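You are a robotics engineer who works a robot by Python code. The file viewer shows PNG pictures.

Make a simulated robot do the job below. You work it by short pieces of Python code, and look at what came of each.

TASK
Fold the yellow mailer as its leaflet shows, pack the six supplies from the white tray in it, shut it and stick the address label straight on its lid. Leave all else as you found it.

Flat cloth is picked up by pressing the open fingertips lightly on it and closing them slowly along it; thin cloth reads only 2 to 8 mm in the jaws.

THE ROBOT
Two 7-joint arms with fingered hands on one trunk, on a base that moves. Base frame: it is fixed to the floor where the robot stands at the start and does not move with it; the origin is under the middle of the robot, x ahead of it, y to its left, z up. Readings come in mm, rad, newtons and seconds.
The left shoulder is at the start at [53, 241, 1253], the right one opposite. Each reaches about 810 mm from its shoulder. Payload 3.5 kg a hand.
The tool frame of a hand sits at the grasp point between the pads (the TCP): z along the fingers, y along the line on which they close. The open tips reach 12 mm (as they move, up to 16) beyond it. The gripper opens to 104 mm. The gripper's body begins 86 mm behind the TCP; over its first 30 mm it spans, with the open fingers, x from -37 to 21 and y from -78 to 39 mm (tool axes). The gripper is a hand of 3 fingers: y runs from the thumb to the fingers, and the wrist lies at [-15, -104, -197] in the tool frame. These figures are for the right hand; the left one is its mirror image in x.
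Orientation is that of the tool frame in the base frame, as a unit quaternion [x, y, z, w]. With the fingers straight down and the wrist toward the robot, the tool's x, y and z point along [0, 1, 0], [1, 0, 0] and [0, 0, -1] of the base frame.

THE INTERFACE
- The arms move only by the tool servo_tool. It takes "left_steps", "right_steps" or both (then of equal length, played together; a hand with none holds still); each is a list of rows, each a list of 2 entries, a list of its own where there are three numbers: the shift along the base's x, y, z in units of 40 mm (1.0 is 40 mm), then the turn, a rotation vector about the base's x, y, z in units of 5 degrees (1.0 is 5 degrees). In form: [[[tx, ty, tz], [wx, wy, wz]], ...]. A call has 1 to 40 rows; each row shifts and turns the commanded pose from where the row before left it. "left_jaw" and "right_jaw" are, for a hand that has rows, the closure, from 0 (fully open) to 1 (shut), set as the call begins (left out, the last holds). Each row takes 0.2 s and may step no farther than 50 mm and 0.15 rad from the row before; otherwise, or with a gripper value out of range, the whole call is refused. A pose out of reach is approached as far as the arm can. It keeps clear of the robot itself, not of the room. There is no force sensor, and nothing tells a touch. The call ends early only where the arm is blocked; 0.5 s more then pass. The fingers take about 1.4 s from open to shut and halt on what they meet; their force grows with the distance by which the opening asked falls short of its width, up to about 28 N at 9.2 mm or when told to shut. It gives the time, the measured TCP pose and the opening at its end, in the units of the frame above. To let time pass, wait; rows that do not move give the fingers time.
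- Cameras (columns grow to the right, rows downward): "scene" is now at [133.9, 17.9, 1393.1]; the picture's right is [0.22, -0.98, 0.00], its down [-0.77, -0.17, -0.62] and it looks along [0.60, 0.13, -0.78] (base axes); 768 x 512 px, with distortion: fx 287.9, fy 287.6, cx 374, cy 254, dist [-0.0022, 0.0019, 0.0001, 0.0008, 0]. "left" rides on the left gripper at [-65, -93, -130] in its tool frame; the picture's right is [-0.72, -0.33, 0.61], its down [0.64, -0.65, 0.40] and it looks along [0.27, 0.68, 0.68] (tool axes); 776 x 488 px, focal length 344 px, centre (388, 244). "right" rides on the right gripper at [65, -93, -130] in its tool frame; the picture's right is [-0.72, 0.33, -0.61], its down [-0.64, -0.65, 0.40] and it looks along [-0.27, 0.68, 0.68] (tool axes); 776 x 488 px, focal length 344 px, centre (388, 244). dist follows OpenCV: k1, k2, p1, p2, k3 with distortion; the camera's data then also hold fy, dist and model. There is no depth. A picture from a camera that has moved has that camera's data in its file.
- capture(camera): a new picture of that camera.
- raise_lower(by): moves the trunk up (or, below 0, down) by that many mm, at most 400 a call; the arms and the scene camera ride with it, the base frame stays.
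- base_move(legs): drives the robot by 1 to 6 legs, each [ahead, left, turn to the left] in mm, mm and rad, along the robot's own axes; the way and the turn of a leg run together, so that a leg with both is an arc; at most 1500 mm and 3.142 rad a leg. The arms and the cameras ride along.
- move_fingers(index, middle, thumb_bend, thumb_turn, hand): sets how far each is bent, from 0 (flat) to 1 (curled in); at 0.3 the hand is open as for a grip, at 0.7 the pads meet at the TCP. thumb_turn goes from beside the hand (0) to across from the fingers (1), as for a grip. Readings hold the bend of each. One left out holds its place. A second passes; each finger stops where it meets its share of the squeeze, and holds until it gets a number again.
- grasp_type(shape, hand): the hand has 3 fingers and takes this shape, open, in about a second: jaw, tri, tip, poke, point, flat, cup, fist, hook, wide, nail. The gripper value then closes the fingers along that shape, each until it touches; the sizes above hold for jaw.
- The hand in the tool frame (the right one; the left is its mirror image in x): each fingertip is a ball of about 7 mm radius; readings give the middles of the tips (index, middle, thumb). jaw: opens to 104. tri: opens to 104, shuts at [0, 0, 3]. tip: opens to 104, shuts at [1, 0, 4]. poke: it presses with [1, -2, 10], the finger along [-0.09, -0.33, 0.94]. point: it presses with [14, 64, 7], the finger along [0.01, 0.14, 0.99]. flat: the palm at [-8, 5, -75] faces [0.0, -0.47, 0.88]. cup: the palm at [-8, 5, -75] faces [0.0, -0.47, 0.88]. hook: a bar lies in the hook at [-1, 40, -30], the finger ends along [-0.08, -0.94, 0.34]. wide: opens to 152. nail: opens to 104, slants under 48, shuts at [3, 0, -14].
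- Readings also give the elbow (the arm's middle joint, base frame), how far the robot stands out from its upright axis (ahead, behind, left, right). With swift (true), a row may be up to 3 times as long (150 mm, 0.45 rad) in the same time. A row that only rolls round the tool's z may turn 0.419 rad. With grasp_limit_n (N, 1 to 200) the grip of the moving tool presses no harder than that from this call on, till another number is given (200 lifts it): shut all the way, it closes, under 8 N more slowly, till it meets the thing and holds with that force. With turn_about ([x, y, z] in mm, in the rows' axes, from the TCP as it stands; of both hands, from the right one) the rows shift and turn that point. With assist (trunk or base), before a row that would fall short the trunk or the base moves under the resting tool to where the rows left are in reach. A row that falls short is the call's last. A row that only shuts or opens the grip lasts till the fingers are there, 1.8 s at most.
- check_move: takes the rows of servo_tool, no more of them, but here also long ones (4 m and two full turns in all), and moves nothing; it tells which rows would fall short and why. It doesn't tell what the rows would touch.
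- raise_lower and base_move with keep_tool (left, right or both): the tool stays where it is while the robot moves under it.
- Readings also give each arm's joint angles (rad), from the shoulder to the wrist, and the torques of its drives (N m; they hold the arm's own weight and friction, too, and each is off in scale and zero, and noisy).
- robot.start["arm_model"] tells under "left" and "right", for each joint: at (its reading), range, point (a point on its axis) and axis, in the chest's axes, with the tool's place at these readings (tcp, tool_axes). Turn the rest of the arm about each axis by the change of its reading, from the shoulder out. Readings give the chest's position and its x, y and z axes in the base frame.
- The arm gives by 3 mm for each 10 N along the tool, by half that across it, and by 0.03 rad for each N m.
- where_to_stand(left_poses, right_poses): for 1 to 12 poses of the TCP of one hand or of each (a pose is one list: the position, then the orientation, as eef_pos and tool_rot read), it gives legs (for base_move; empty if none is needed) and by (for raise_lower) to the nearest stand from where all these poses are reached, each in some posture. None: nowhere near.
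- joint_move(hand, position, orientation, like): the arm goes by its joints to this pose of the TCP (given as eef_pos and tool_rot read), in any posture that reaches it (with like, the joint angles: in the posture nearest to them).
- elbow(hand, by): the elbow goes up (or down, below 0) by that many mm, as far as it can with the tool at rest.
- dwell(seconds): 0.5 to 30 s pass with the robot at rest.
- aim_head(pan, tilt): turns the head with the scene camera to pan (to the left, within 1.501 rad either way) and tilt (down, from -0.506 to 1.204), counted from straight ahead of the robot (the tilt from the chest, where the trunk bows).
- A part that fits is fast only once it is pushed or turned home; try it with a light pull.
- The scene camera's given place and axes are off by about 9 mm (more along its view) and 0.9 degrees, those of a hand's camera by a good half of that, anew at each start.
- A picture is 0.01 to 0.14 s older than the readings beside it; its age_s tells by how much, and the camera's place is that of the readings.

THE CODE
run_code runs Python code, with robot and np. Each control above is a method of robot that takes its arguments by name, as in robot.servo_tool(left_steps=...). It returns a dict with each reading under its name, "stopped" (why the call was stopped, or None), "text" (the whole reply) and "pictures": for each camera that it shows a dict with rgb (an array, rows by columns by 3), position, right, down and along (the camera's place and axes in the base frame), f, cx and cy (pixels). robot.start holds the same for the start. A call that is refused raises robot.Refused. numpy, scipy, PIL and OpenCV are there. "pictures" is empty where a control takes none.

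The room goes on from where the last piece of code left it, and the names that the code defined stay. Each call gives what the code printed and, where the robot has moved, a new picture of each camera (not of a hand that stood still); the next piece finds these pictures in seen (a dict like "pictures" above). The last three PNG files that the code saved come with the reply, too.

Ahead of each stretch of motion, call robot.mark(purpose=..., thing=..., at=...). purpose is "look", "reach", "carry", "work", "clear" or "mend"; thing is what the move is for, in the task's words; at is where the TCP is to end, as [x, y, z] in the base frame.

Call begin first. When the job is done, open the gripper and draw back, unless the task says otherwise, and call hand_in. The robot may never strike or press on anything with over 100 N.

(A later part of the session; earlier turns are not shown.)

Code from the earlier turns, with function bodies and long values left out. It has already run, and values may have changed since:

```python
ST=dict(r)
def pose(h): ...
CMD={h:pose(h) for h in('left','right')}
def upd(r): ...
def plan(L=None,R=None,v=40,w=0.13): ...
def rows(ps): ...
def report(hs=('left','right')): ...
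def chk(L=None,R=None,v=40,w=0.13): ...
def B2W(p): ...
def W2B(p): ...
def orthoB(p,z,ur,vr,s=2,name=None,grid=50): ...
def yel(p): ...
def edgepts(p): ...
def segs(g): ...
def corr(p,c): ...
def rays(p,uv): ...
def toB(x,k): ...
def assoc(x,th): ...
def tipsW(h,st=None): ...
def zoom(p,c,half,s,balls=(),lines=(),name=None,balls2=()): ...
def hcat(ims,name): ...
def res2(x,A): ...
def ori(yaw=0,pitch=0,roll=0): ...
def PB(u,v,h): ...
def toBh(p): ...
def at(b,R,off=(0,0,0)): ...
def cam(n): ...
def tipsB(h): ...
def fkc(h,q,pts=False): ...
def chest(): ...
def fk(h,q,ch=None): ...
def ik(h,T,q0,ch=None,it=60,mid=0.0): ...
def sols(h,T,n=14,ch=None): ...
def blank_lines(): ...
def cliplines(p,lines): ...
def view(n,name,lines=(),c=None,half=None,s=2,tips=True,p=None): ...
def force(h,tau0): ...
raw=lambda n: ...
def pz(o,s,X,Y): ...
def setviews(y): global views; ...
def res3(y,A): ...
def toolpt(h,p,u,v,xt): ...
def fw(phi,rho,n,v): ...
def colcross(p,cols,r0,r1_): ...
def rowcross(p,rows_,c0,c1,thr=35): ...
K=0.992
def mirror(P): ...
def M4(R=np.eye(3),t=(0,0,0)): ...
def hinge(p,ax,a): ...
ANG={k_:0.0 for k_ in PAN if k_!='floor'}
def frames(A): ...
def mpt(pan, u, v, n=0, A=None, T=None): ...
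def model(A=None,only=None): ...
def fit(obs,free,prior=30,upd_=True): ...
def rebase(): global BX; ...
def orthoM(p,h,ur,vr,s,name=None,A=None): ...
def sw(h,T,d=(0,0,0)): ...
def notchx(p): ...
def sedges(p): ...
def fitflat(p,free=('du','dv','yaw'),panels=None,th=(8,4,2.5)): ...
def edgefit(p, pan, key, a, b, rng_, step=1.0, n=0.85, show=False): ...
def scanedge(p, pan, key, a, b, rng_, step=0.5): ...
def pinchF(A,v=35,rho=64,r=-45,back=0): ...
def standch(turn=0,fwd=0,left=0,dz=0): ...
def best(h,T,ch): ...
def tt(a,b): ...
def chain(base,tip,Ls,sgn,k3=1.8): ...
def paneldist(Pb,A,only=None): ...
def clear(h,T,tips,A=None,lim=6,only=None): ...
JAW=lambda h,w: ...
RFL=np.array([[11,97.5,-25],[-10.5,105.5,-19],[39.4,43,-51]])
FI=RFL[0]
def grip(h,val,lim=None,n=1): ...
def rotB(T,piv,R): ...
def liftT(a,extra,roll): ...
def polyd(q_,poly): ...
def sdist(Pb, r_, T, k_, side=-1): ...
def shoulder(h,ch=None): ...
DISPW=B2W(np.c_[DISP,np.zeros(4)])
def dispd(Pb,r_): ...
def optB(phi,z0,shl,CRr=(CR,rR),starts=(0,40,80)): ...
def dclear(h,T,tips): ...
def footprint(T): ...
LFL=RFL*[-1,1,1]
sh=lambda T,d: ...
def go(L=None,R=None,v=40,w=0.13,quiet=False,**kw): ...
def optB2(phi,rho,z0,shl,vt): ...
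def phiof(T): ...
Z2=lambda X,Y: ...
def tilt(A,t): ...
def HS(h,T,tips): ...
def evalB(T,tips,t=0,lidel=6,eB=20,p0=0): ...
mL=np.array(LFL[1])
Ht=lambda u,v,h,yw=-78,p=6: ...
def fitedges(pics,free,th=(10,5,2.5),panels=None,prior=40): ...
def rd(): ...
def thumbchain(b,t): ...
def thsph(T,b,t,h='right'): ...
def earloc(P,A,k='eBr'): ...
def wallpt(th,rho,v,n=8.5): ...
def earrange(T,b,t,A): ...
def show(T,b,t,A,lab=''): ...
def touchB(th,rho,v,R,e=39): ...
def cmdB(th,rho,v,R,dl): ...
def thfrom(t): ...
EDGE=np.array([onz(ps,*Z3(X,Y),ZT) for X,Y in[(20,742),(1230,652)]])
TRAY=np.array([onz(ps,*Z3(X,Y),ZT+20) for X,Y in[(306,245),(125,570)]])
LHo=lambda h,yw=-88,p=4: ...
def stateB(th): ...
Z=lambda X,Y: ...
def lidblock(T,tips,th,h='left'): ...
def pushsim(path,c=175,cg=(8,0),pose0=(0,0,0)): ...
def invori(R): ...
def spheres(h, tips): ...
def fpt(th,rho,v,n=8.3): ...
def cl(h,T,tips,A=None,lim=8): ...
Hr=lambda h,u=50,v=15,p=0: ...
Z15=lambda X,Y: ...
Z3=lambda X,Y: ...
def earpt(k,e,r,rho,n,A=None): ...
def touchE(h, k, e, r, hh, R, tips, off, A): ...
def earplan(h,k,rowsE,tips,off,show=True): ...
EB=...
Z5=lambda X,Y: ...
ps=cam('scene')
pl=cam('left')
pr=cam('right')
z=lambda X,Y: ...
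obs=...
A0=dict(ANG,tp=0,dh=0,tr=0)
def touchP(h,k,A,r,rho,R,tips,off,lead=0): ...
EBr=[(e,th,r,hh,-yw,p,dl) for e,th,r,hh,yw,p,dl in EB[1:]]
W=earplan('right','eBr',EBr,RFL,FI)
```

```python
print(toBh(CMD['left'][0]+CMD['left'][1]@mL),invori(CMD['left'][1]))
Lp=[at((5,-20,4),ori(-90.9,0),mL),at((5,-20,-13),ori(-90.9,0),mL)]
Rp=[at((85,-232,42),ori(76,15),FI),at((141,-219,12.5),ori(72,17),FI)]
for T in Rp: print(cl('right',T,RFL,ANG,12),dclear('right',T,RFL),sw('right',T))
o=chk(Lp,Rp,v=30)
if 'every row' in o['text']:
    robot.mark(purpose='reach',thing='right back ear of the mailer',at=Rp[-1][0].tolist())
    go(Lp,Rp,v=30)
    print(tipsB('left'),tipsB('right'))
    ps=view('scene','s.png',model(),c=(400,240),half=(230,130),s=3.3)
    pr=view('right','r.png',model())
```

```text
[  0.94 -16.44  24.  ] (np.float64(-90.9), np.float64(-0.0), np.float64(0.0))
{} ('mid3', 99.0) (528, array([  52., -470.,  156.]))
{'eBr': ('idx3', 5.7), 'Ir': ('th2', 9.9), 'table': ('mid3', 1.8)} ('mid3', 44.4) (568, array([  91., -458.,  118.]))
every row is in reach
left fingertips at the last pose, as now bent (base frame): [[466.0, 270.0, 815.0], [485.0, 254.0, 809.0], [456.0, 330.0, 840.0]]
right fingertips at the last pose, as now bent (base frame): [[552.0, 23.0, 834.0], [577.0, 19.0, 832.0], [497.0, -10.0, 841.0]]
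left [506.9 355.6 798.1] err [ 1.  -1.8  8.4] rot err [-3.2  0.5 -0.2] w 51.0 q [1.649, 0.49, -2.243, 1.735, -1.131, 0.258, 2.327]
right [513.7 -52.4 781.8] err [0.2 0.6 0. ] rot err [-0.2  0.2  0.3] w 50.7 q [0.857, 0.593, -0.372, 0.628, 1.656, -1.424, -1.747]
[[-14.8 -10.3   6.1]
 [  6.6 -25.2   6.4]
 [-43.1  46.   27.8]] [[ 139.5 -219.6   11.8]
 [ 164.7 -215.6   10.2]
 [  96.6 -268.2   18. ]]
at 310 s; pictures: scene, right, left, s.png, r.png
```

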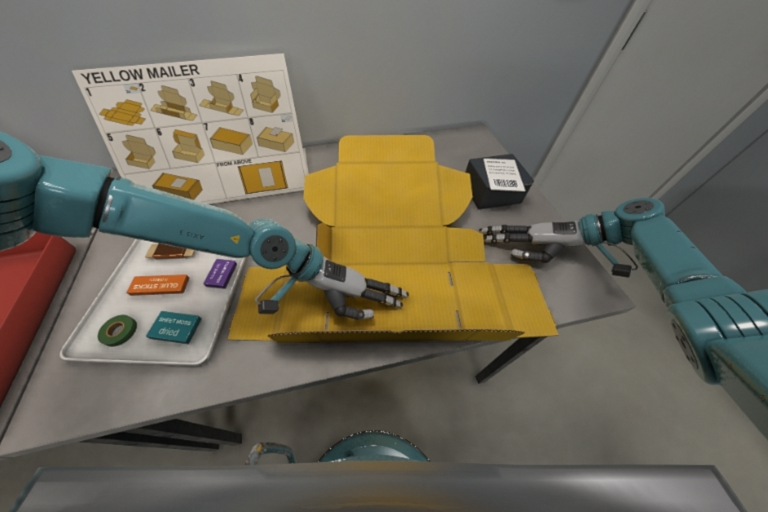

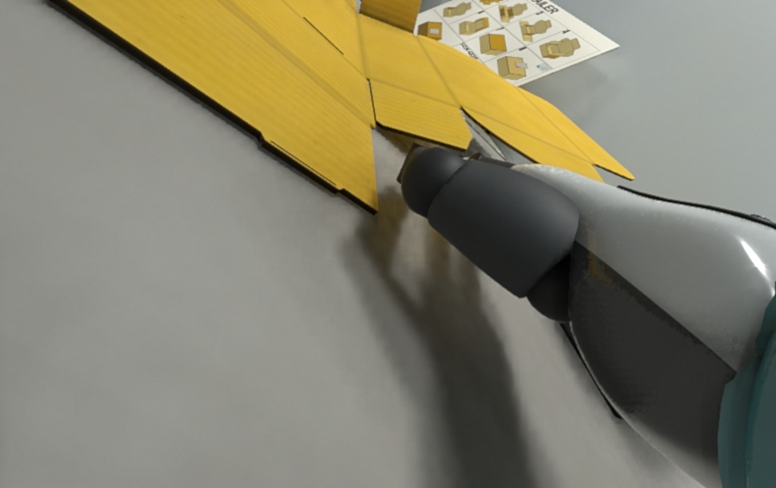

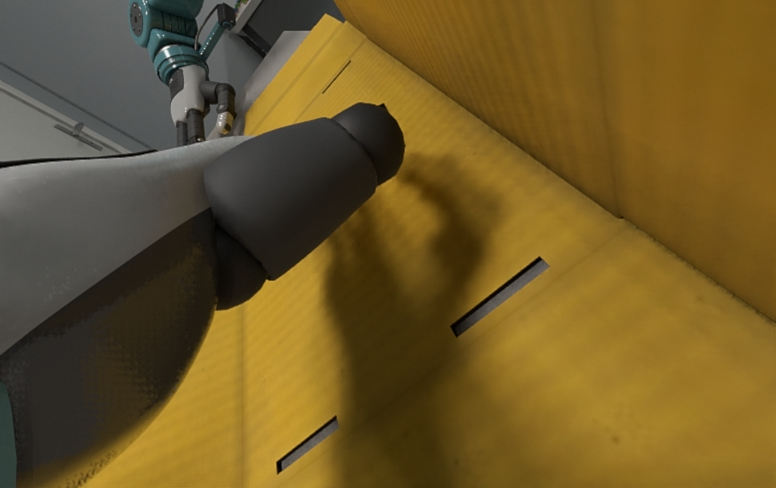

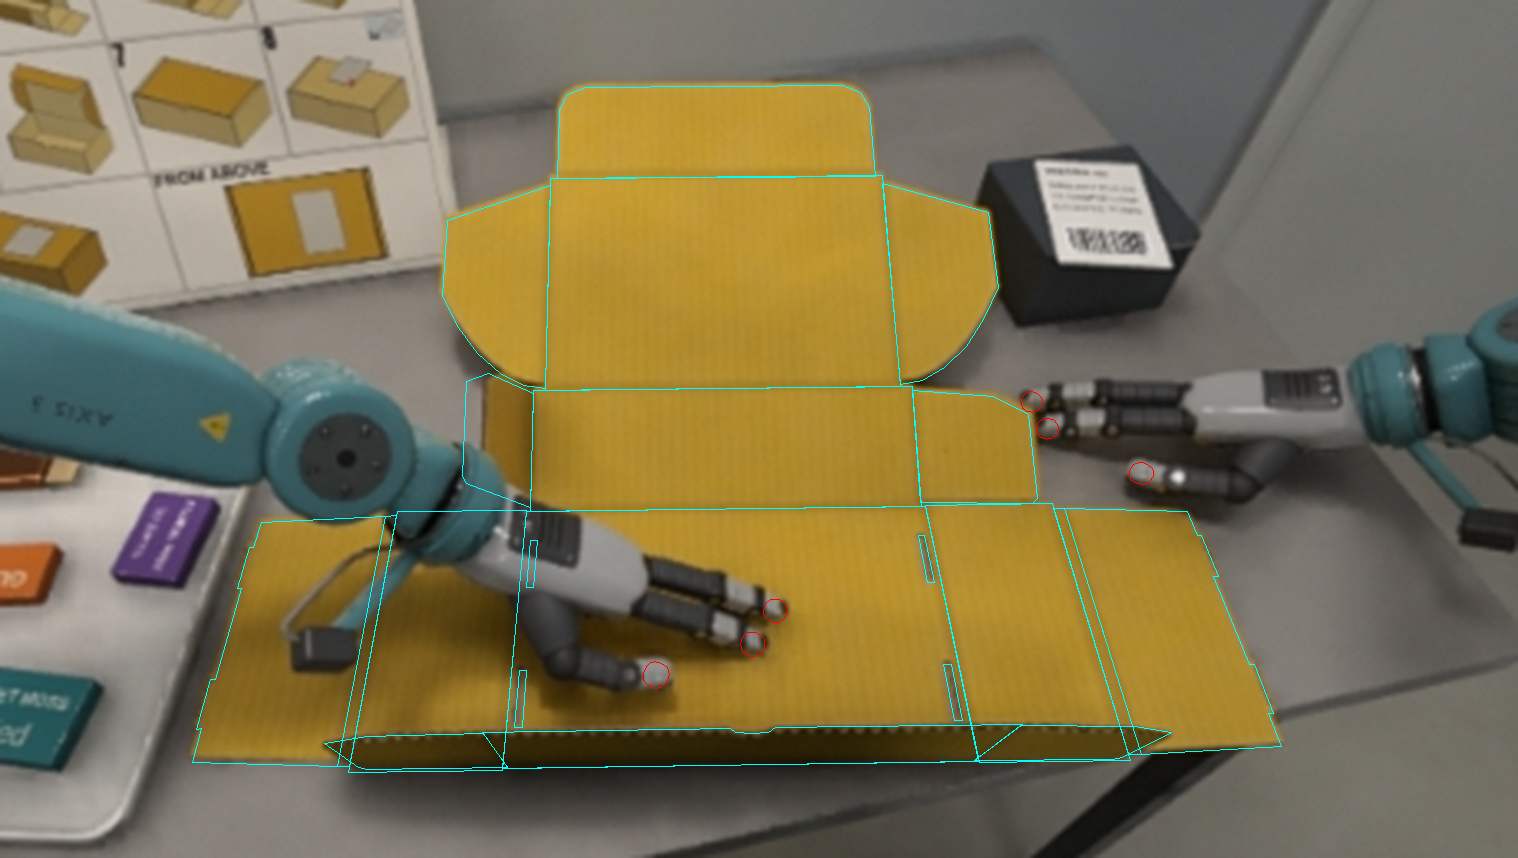

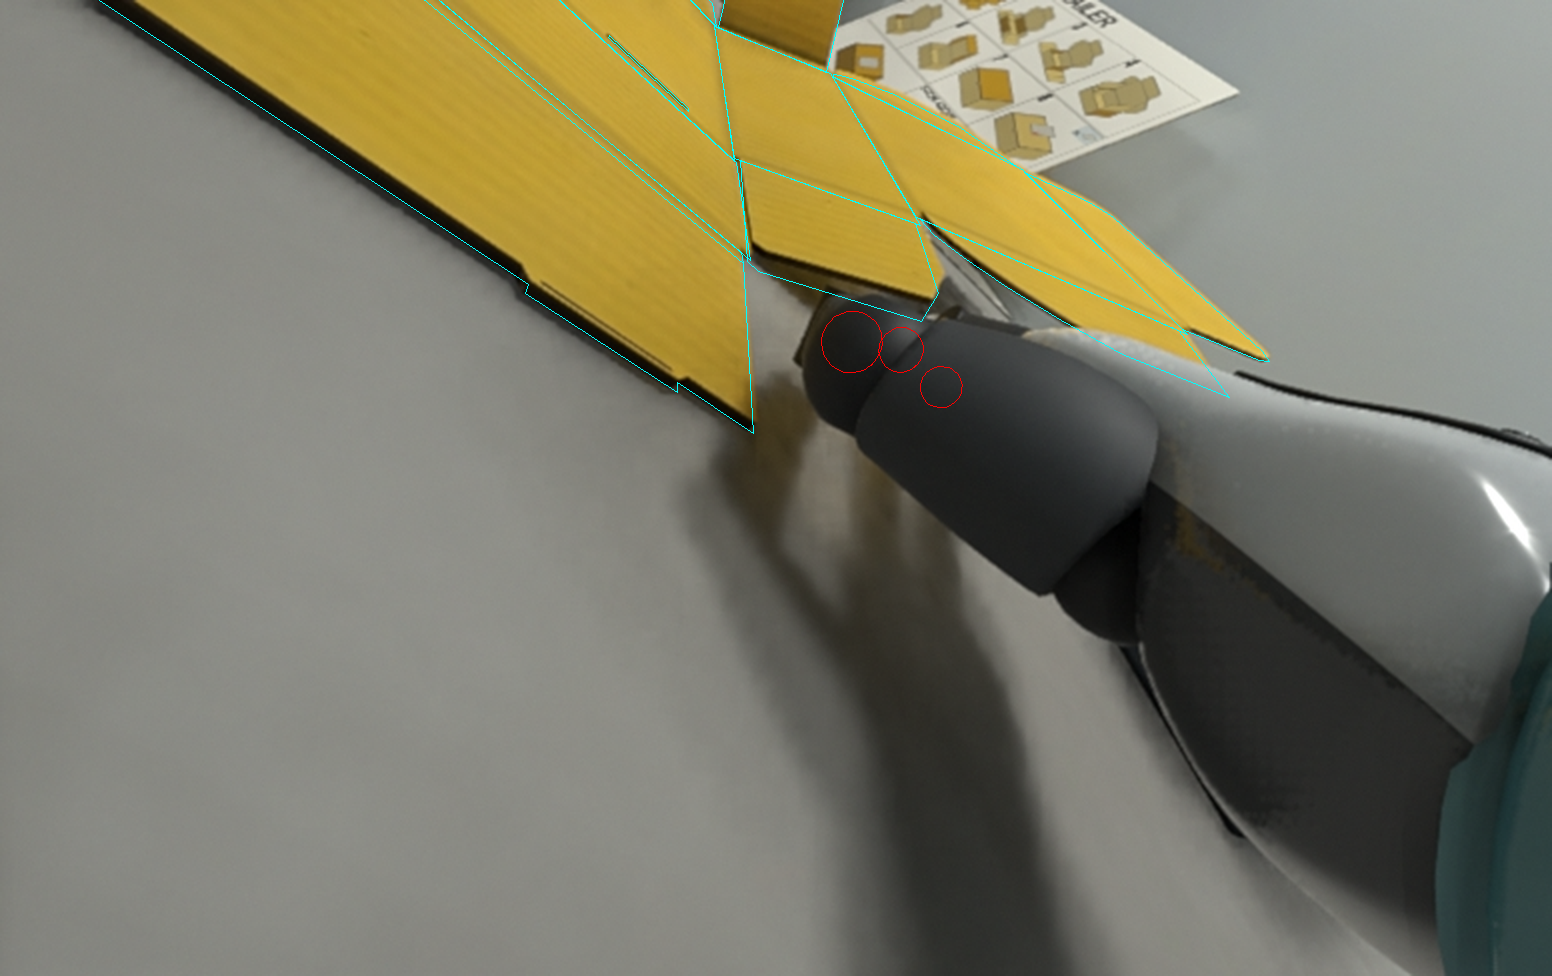

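```python
ANG.update(eBl=77.,eBr=0.)
Rp=[at((141,-200,12.5),ori(72,17),FI),at((145,-190,16),ori(74,17),FI),at((141,-188,28),ori(79,14),FI),at((126,-188,36),ori(82,9),FI),at((110,-189,33),ori(85,4),FI)]+W
Rp+=[at((17,-135,22),ori(90,3),FI),at((-15,-185,32),ori(88,3),FI)]
o=chk(None,Rp,v=20)
if 'every row' in o['text']:
    robot.mark(purpose='work',thing='right back ear of the mailer',at=Rp[-1][0].tolist())
    go(None,Rp,v=[20,20,20,20,20,16,16,16,16,16,16,25,30])
    print(tipsB('left'),tipsB('right'))
    ANG.update(B=85,eBr=80)
    ps=view('scene','s.png',model(),c=(400,220),half=(230,150),s=3.3)
    pr=view('right','r.png',model())
```

```text
every row is in reach
right fingertips at the last pose, as now bent (base frame): [[413.0, 101.0, 854.0], [438.0, 103.0, 849.0], [370.0, 57.0, 875.0]]
right [393.6   8.4 824.7] err [-0.3  0.5  1.1] rot err [-0.4 -0.1  0.2] w 50.8 q [0.405, 0.96, -0.368, 1.644, 1.655, -1.391, -1.342]
[[-15.5 -11.3   7.1]
 [  5.9 -23.3   6.2]
 [-40.7  44.9  29. ]] [[ -15.7 -185.3   33. ]
 [   6.3 -176.7   27.4]
 [ -44.6 -241.5   52.9]]
at 315 s; pictures: scene, right, s.png, r.png
```

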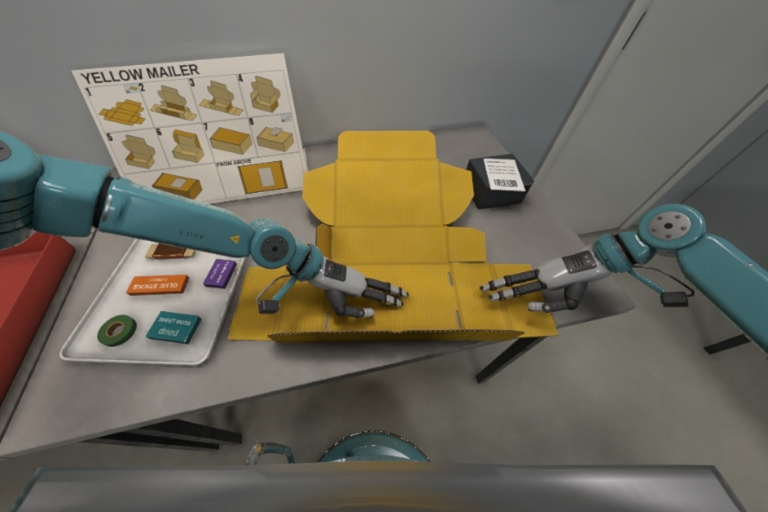

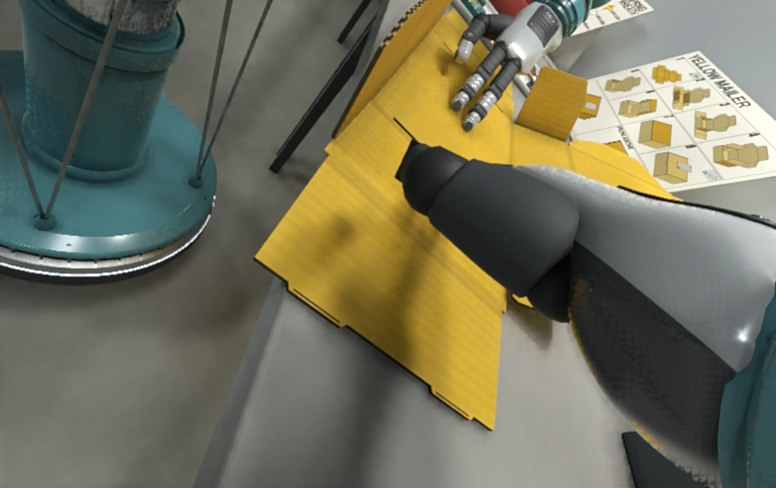

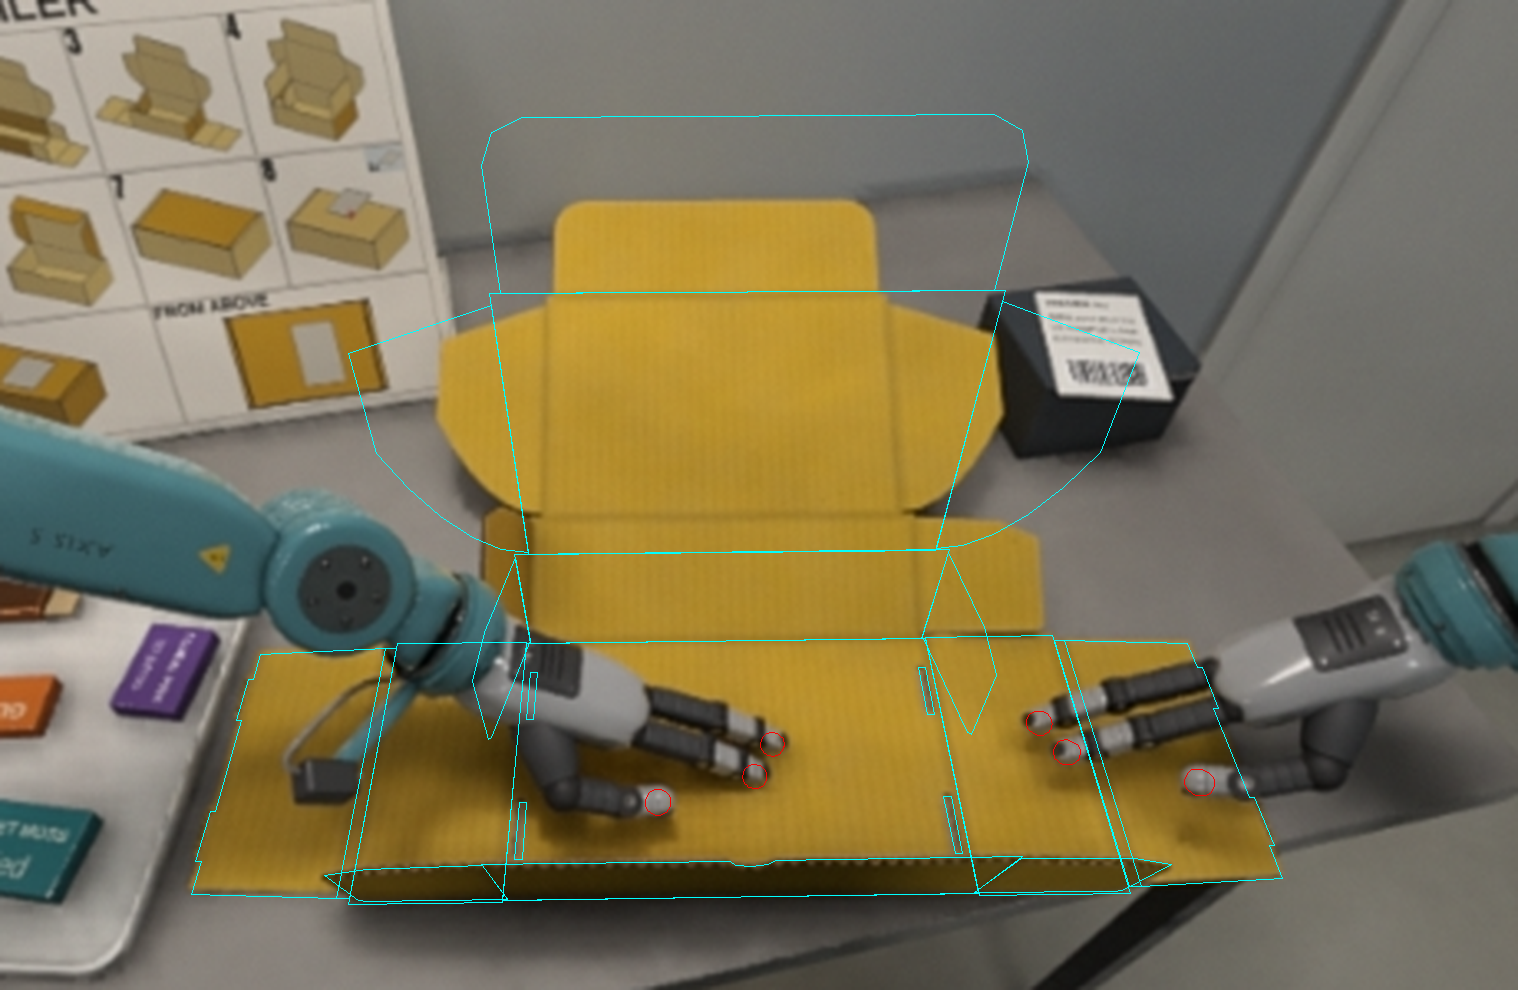

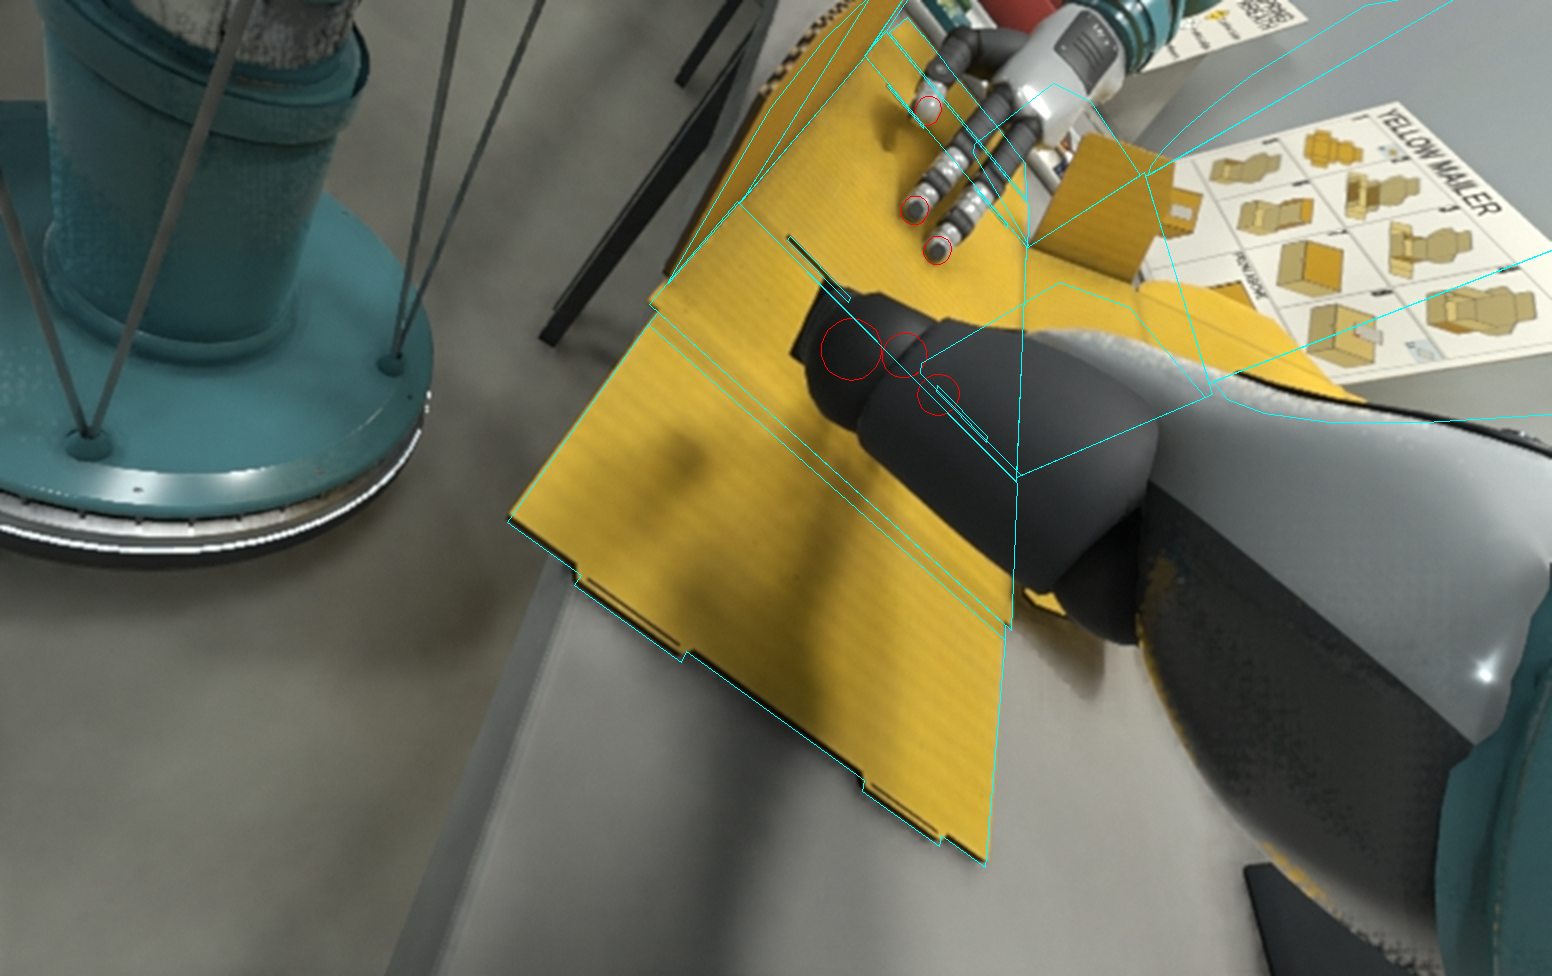

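```python
zs=lambda X,Y:pz((170,70),3.3,X,Y)
obs=[(ps,zs(1038,538),('eBr',149,-208)),(ps,zs(1044,628),('eBr',88,-207)),(ps,zs(886,295),('lid',332,-120)),(ps,zs(548,296),('lid',332,120)),(ps,zs(1003,412),('Wr',240,-193.5)),(ps,zs(437,420),('Wl',240,193.5)),
(pr,z(1086,134),('eBl',91,208)),(pr,z(1134,281),('eBl',165.5,128)),(pr,z(1174,160),('eBl',149,208)),(pr,z(1065,614),('eBr',149,-208))]
ANG.update(B=28,eBr=3)
fit(obs,['B','lid','eBr','eBl'],prior=100)
view('scene','s.png',model(),c=(440,230),half=(110,80),s=6,p=ps)
view('right','r.png',model(),c=(560,200),half=(160,140),s=4,p=pr)
```

```text
{'B': 28.7, 'lid': -5.8, 'eBr': 0.1, 'eBl': 70.4} res [ 1.1  1.5  0.5  0.3  0.5  0.3  1.5  1.9  1.1 55. ]
at 315 s; pictures: s.png, r.png
```

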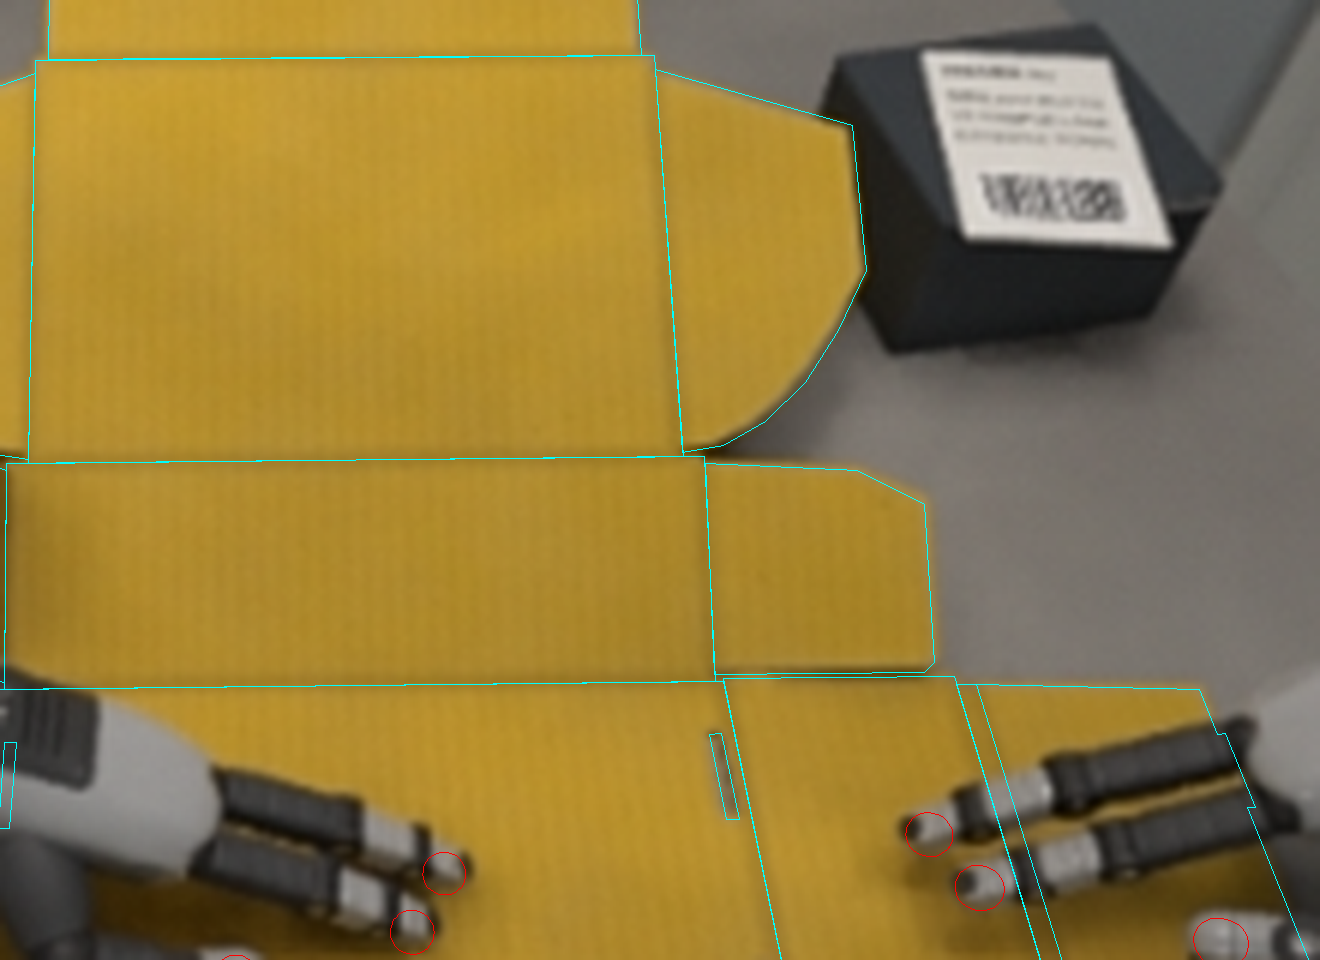

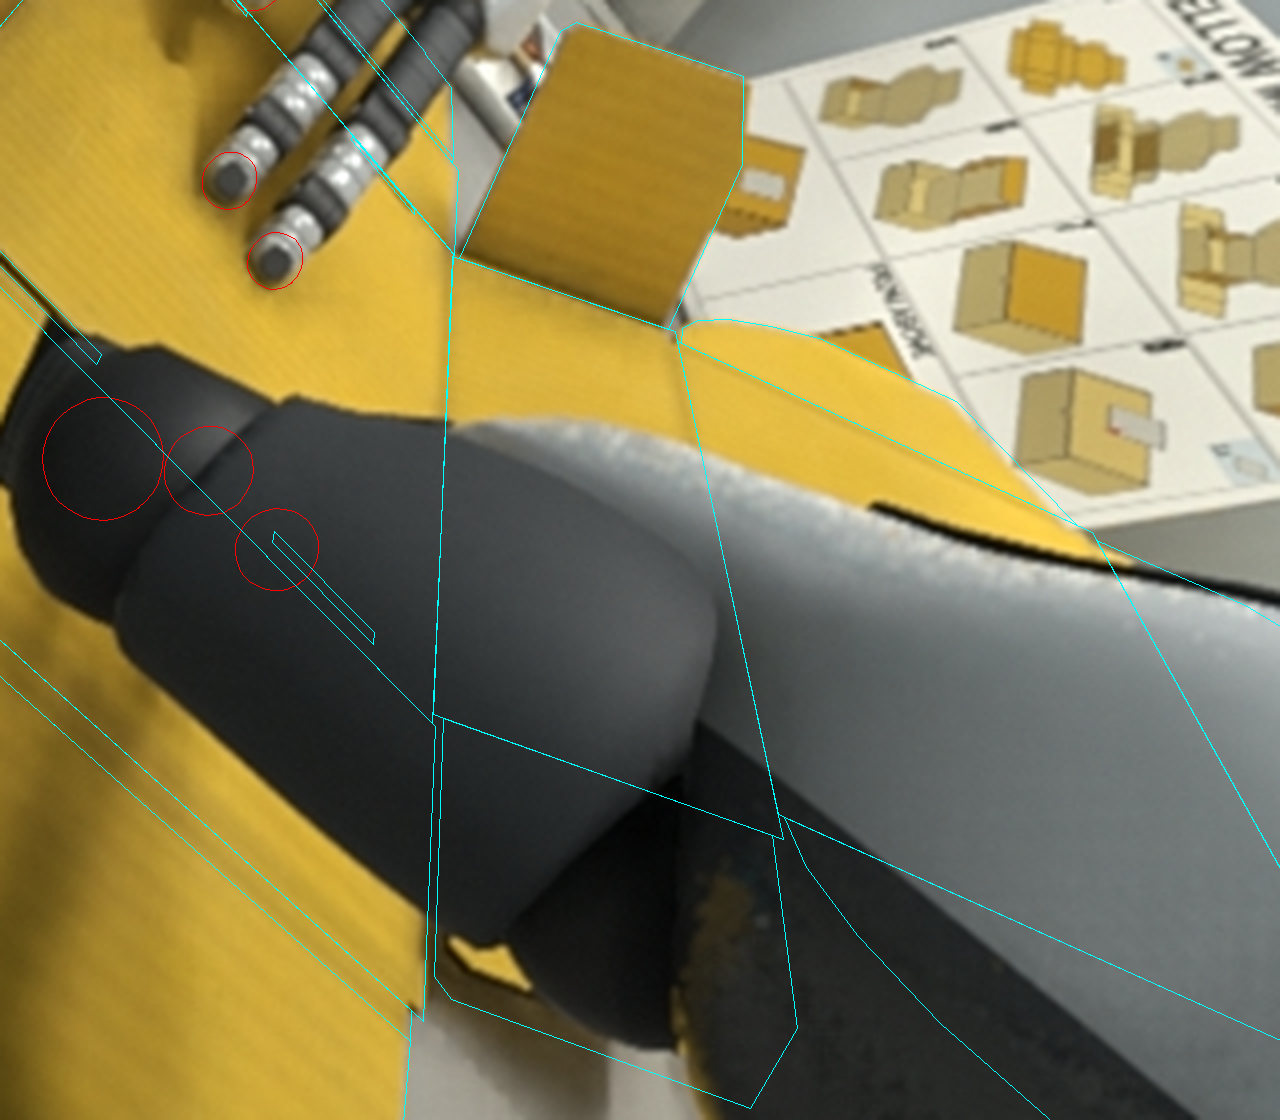

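```python
ANG.update(eBr=5.,eBl=72.)
def contact(h,T,tips,A,pans):
    N,Pb,r_=HS(h,T,tips); D=paneldist(Pb,A,pans); F_=frames(A); best=None
    for k,d in D.items():
        d=d-r_; i=d.argmin()
        if best is None or d[i]<best[0]:
            q=(np.linalg.inv(F_[k])@np.r_[Pb[i],1])[:3]; best=(round(float(d[i]),1),k,str(N[i]),q.round())
    return best
def touchW(A,r,rho,R,pans=('eBr','B','Wr','lid')):
    for n in np.arange(45,-10,-0.5):
        b=mpt('B',85+rho/K,-128-r/K,-n,A=A); c=contact('right',at(b,R,FI),RFL,A,pans)
        if c[0]<0: break
    return b,c
for th,rho,r,yw,p in[(30,68,72,72,17),(38,68,60,76,18),(46,66,48,80,18),(55,64,35,85,17),(65,62,28,90,15),(78,60,25,92,10),(91,55,25,94,6)]:
    A=dict(ANG,B=th,eBr=5); R=ori(yw,p); b,c=touchW(A,r,rho,R); T=at(b,R,FI); print(th,b.round(),c,cl('right',T,RFL,A,8),dclear('right',T,RFL),sw('right',T)[0])
```

```text
30 [ 147. -199.   29.] (-0.1, 'eBr', 'idx3', array([ 154., -204.,   -6.])) {'eBr': ('idx3', -0.1)} ('mid2', 44.4) 557
38 [ 146. -187.   33.] (-0.4, 'eBr', 'idx2', array([ 158., -198.,   -6.])) {'eBr': ('idx2', -0.4)} ('mid1', 46.4) 566
46 [ 141. -175.   38.] (-0.1, 'eBr', 'idx2', array([ 162., -197.,   -4.])) {'eBr': ('idx2', -0.1)} ('mid1', 51.0) 570
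55 [ 135. -162.   44.] (-0.4, 'eBr', 'idx2', array([ 164., -184.,   -8.])) {'eBr': ('idx2', -0.4)} ('palm', 52.4) 573
65 [ 134. -155.   46.] (-0.2, 'eBr', 'th3', array([ 144., -214.,   -2.])) {'eBr': ('th3', -0.2)} ('palm', 44.4) 583
78 [ 120. -152.   55.] (-0.2, 'eBr', 'th3', array([ 155., -211.,   -1.])) {'eBr': ('th3', -0.2)} ('palm', 58.6) 563
91 [  89. -152.   56.] (-0.5, 'eBr', 'idx3', array([ 139., -151.,   -7.])) {'eBr': ('idx3', -0.5)} ('palm', 87.6) 532
at 315 s; pictures: none, as the robot has not moved
```

```python
Rp=[at((75,-228,42),ori(78,13),FI),at((143,-221,17),ori(72,17),FI),at((146,-201,19),ori(72,17),FI)]
for th,rho,r,yw,p in[(38,68,60,76,18),(46,66,48,80,18),(55,64,42,84,17),(65,63,42,87,15),(78,62,45,90,11),(91,58,48,92,7)]:
    A=dict(ANG,B=th,eBr=8); R=ori(yw,p); b,c=touchW(A,r,rho,R); T=at(b,R,FI); print(th,b.round(),c,cl('right',T,RFL,A,8),sw('right',T)[0]); Rp.append(T)
for T in Rp[:3]: print(cl('right',T,RFL,ANG,8))
vv=[40,35,15]+[9]*6
o=chk(None,Rp,v=vv)
if 'every row' in o['text']:
    robot.mark(purpose='mend',thing='back wall of the mailer, by its right ear',at=Rp[-1][0].tolist())
    go(None,Rp,v=vv)
    print(tipsB('left'),tipsB('right'))
    ANG.update(B=90,eBr=8)
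    ps=view('scene','s.png',model(),c=(400,220),half=(230,150),s=3.3)
    pr=view('right','r.png',model())
```

```text
38 [ 143. -187.   36.] (-0.2, 'eBr', 'idx2', array([ 158., -198.,   -6.])) {'eBr': ('idx2', -0.2)} 563
46 [ 138. -175.   41.] (-0.2, 'eBr', 'idx2', array([ 162., -198.,   -4.])) {'eBr': ('idx2', -0.2)} 567
55 [ 130. -169.   47.] (-0.1, 'eBr', 'idx2', array([ 163., -191.,   -6.])) {'eBr': ('idx2', -0.1)} 567
65 [ 118. -169.   55.] (-0.3, 'eBr', 'idx2', array([ 159., -179.,   -8.])) {'eBr': ('idx2', -0.3)} 560
78 [ 101. -172.   61.] (-0.2, 'eBr', 'idx2', array([ 160., -181.,   -8.])) {'eBr': ('idx2', -0.2)} 546
91 [  84. -175.   59.] (-0.5, 'eBr', 'idx3', array([ 142., -174.,   -7.])) {'eBr': ('idx3', -0.5)} 531
{}
{}
{'eBr': ('idx2', 0.9)}
every row is in reach
right fingertips at the last pose, as now bent (base frame): [[512.0, 82.0, 880.0], [536.0, 85.0, 875.0], [471.0, 33.0, 897.0]]
right [496.3 -11.2 844.3] err [-2.6 -0.2  0.4] rot err [-0.6 -0.   0. ] w 44.8 q [0.881, 0.682, -0.531, 1.068, 1.597, -1.6, -1.55]
[[-15.9 -12.1   6.8]
 [  6.3 -24.6   7.2]
 [-42.1  44.5  29.7]] [[  77.  -185.3   47.4]
 [ 103.3 -166.1   53.7]
 [  55.2 -235.8   75.8]]
at 321 s; pictures: scene, right, s.png, r.png
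```

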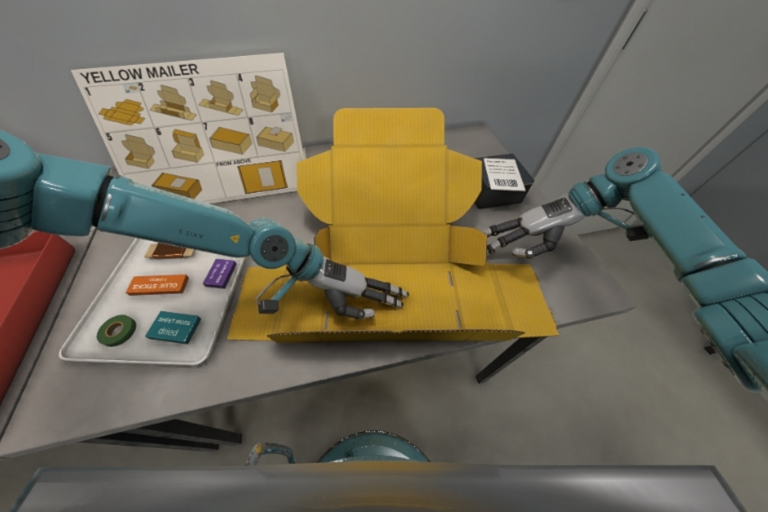

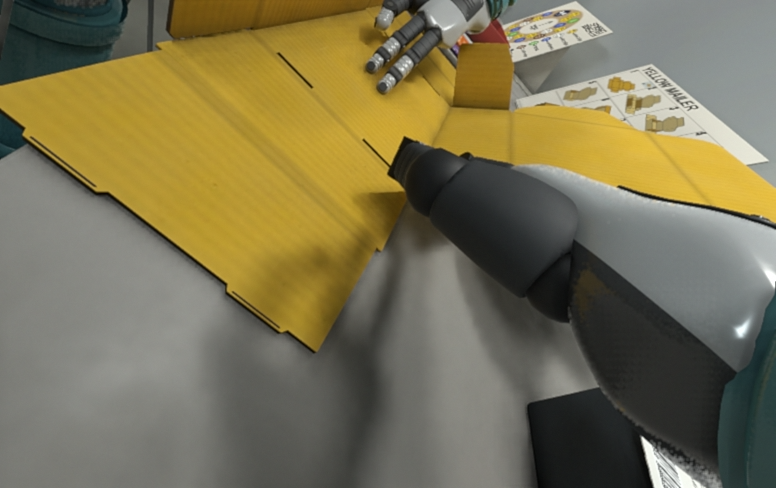

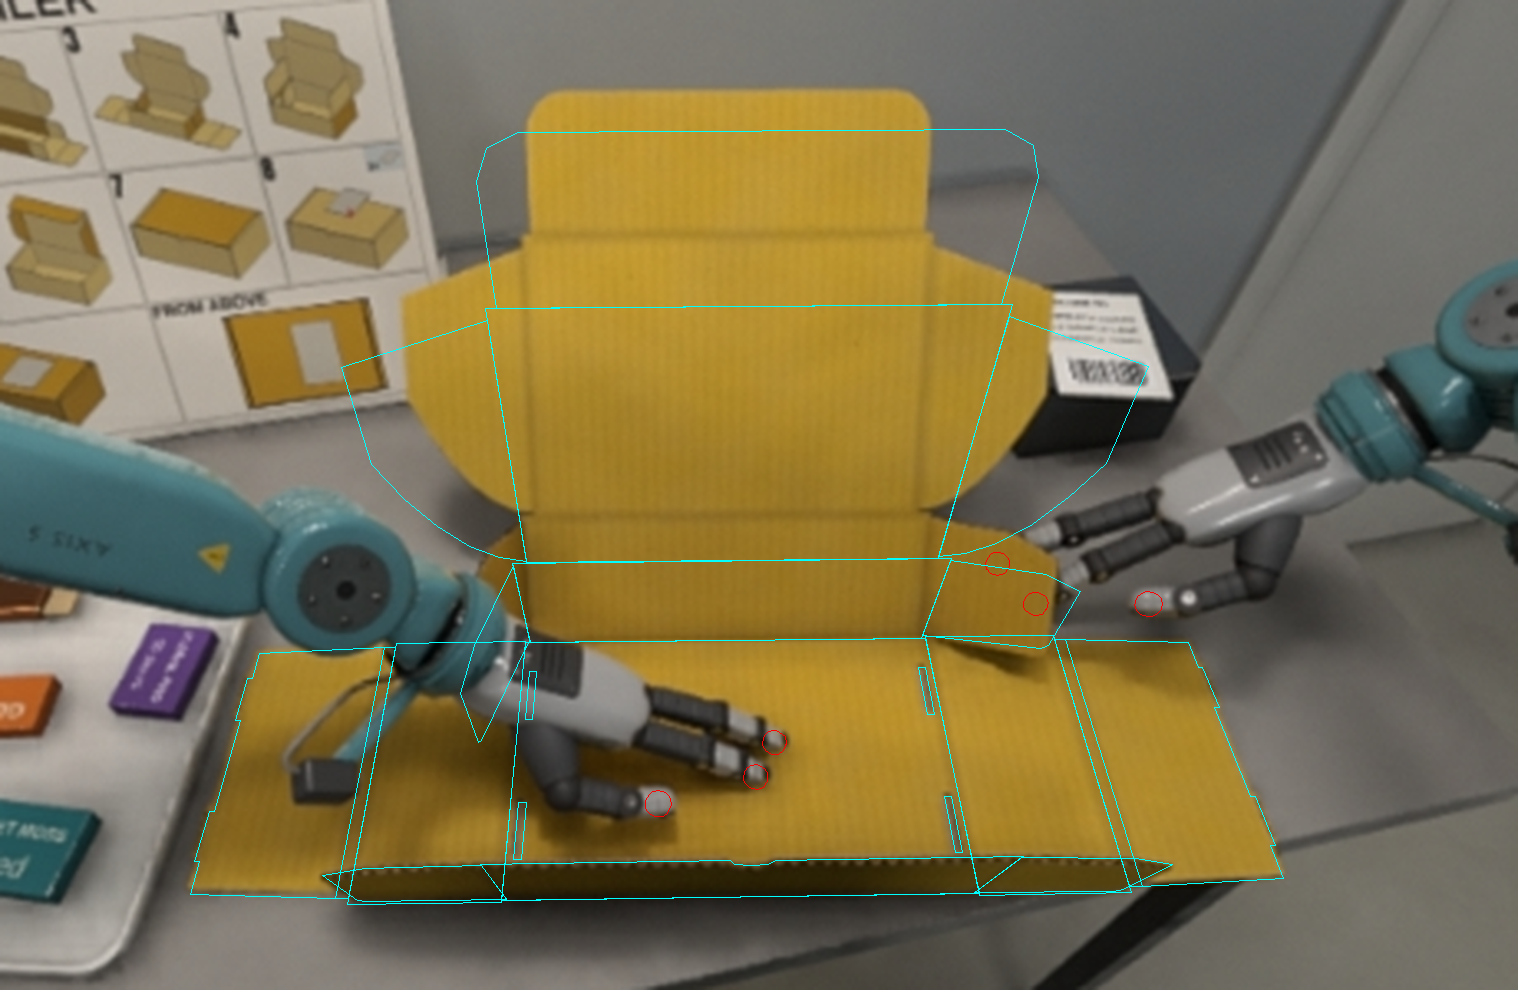

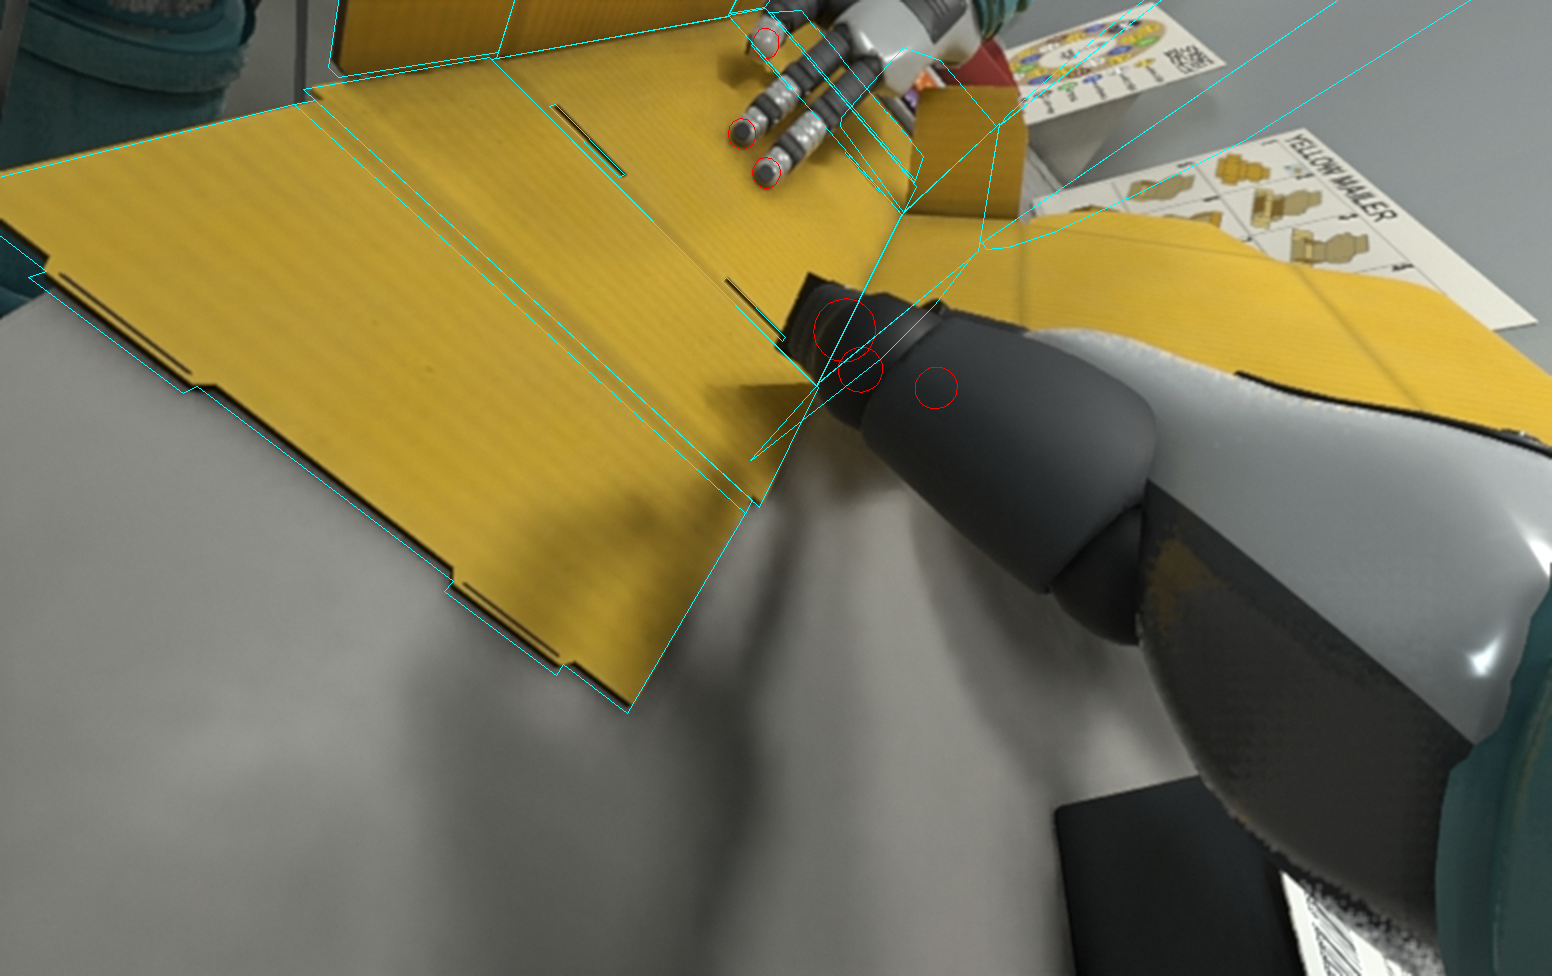

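```python
obs=[(ps,zs(1058,565),('eBr',149,-208)),(ps,zs(1048,648),('eBr',91,-208)),(ps,zs(1020,535),('eBr',162,-184)),(ps,zs(932,236),('lid',332,-120)),(ps,zs(524,237),('lid',332,120)),(ps,zs(1052,292),('Wr',300,-193.5)),(ps,zs(403,296),('Wl',300,193.5)),(ps,zs(931,516),('B',168,-128)),
(pr,z(916,88),('eBl',91,208)),(pr,z(1022,216),('eBl',165.5,128)),(pr,z(1015,88),('eBl',149,208))]
ANG.update(B=52,eBr=33)
fit(obs,['B','lid','eBr','eBl'],prior=100)
view('scene','s.png',model(),c=(470,230),half=(110,80),s=6,p=ps)
view('left','l.png',model())
print(ST['right_bend'],ST['right_fingertips'])
print(contact('right',pose('right'),np.array(ST['right_fingertips']),ANG,('eBr','B','Wr')))
```

```text
{'B': 47.6, 'lid': 5.0, 'eBr': 37.3, 'eBl': 67.3} res [4.3 0.7 2.6 0.2 0.7 0.3 0.6 1.3 1.3 1.  3.5]
[0.1, 0.0, 0.98, 0.06] [[16.1, 86.8, -15.3], [-10.9, 105.7, -19.4], [39.6, 40.6, -49.1]]
(-7.5, 'eBr', 'idx2', array([ 127., -206.,   -0.]))
at 321 s; pictures: s.png, l.png
```

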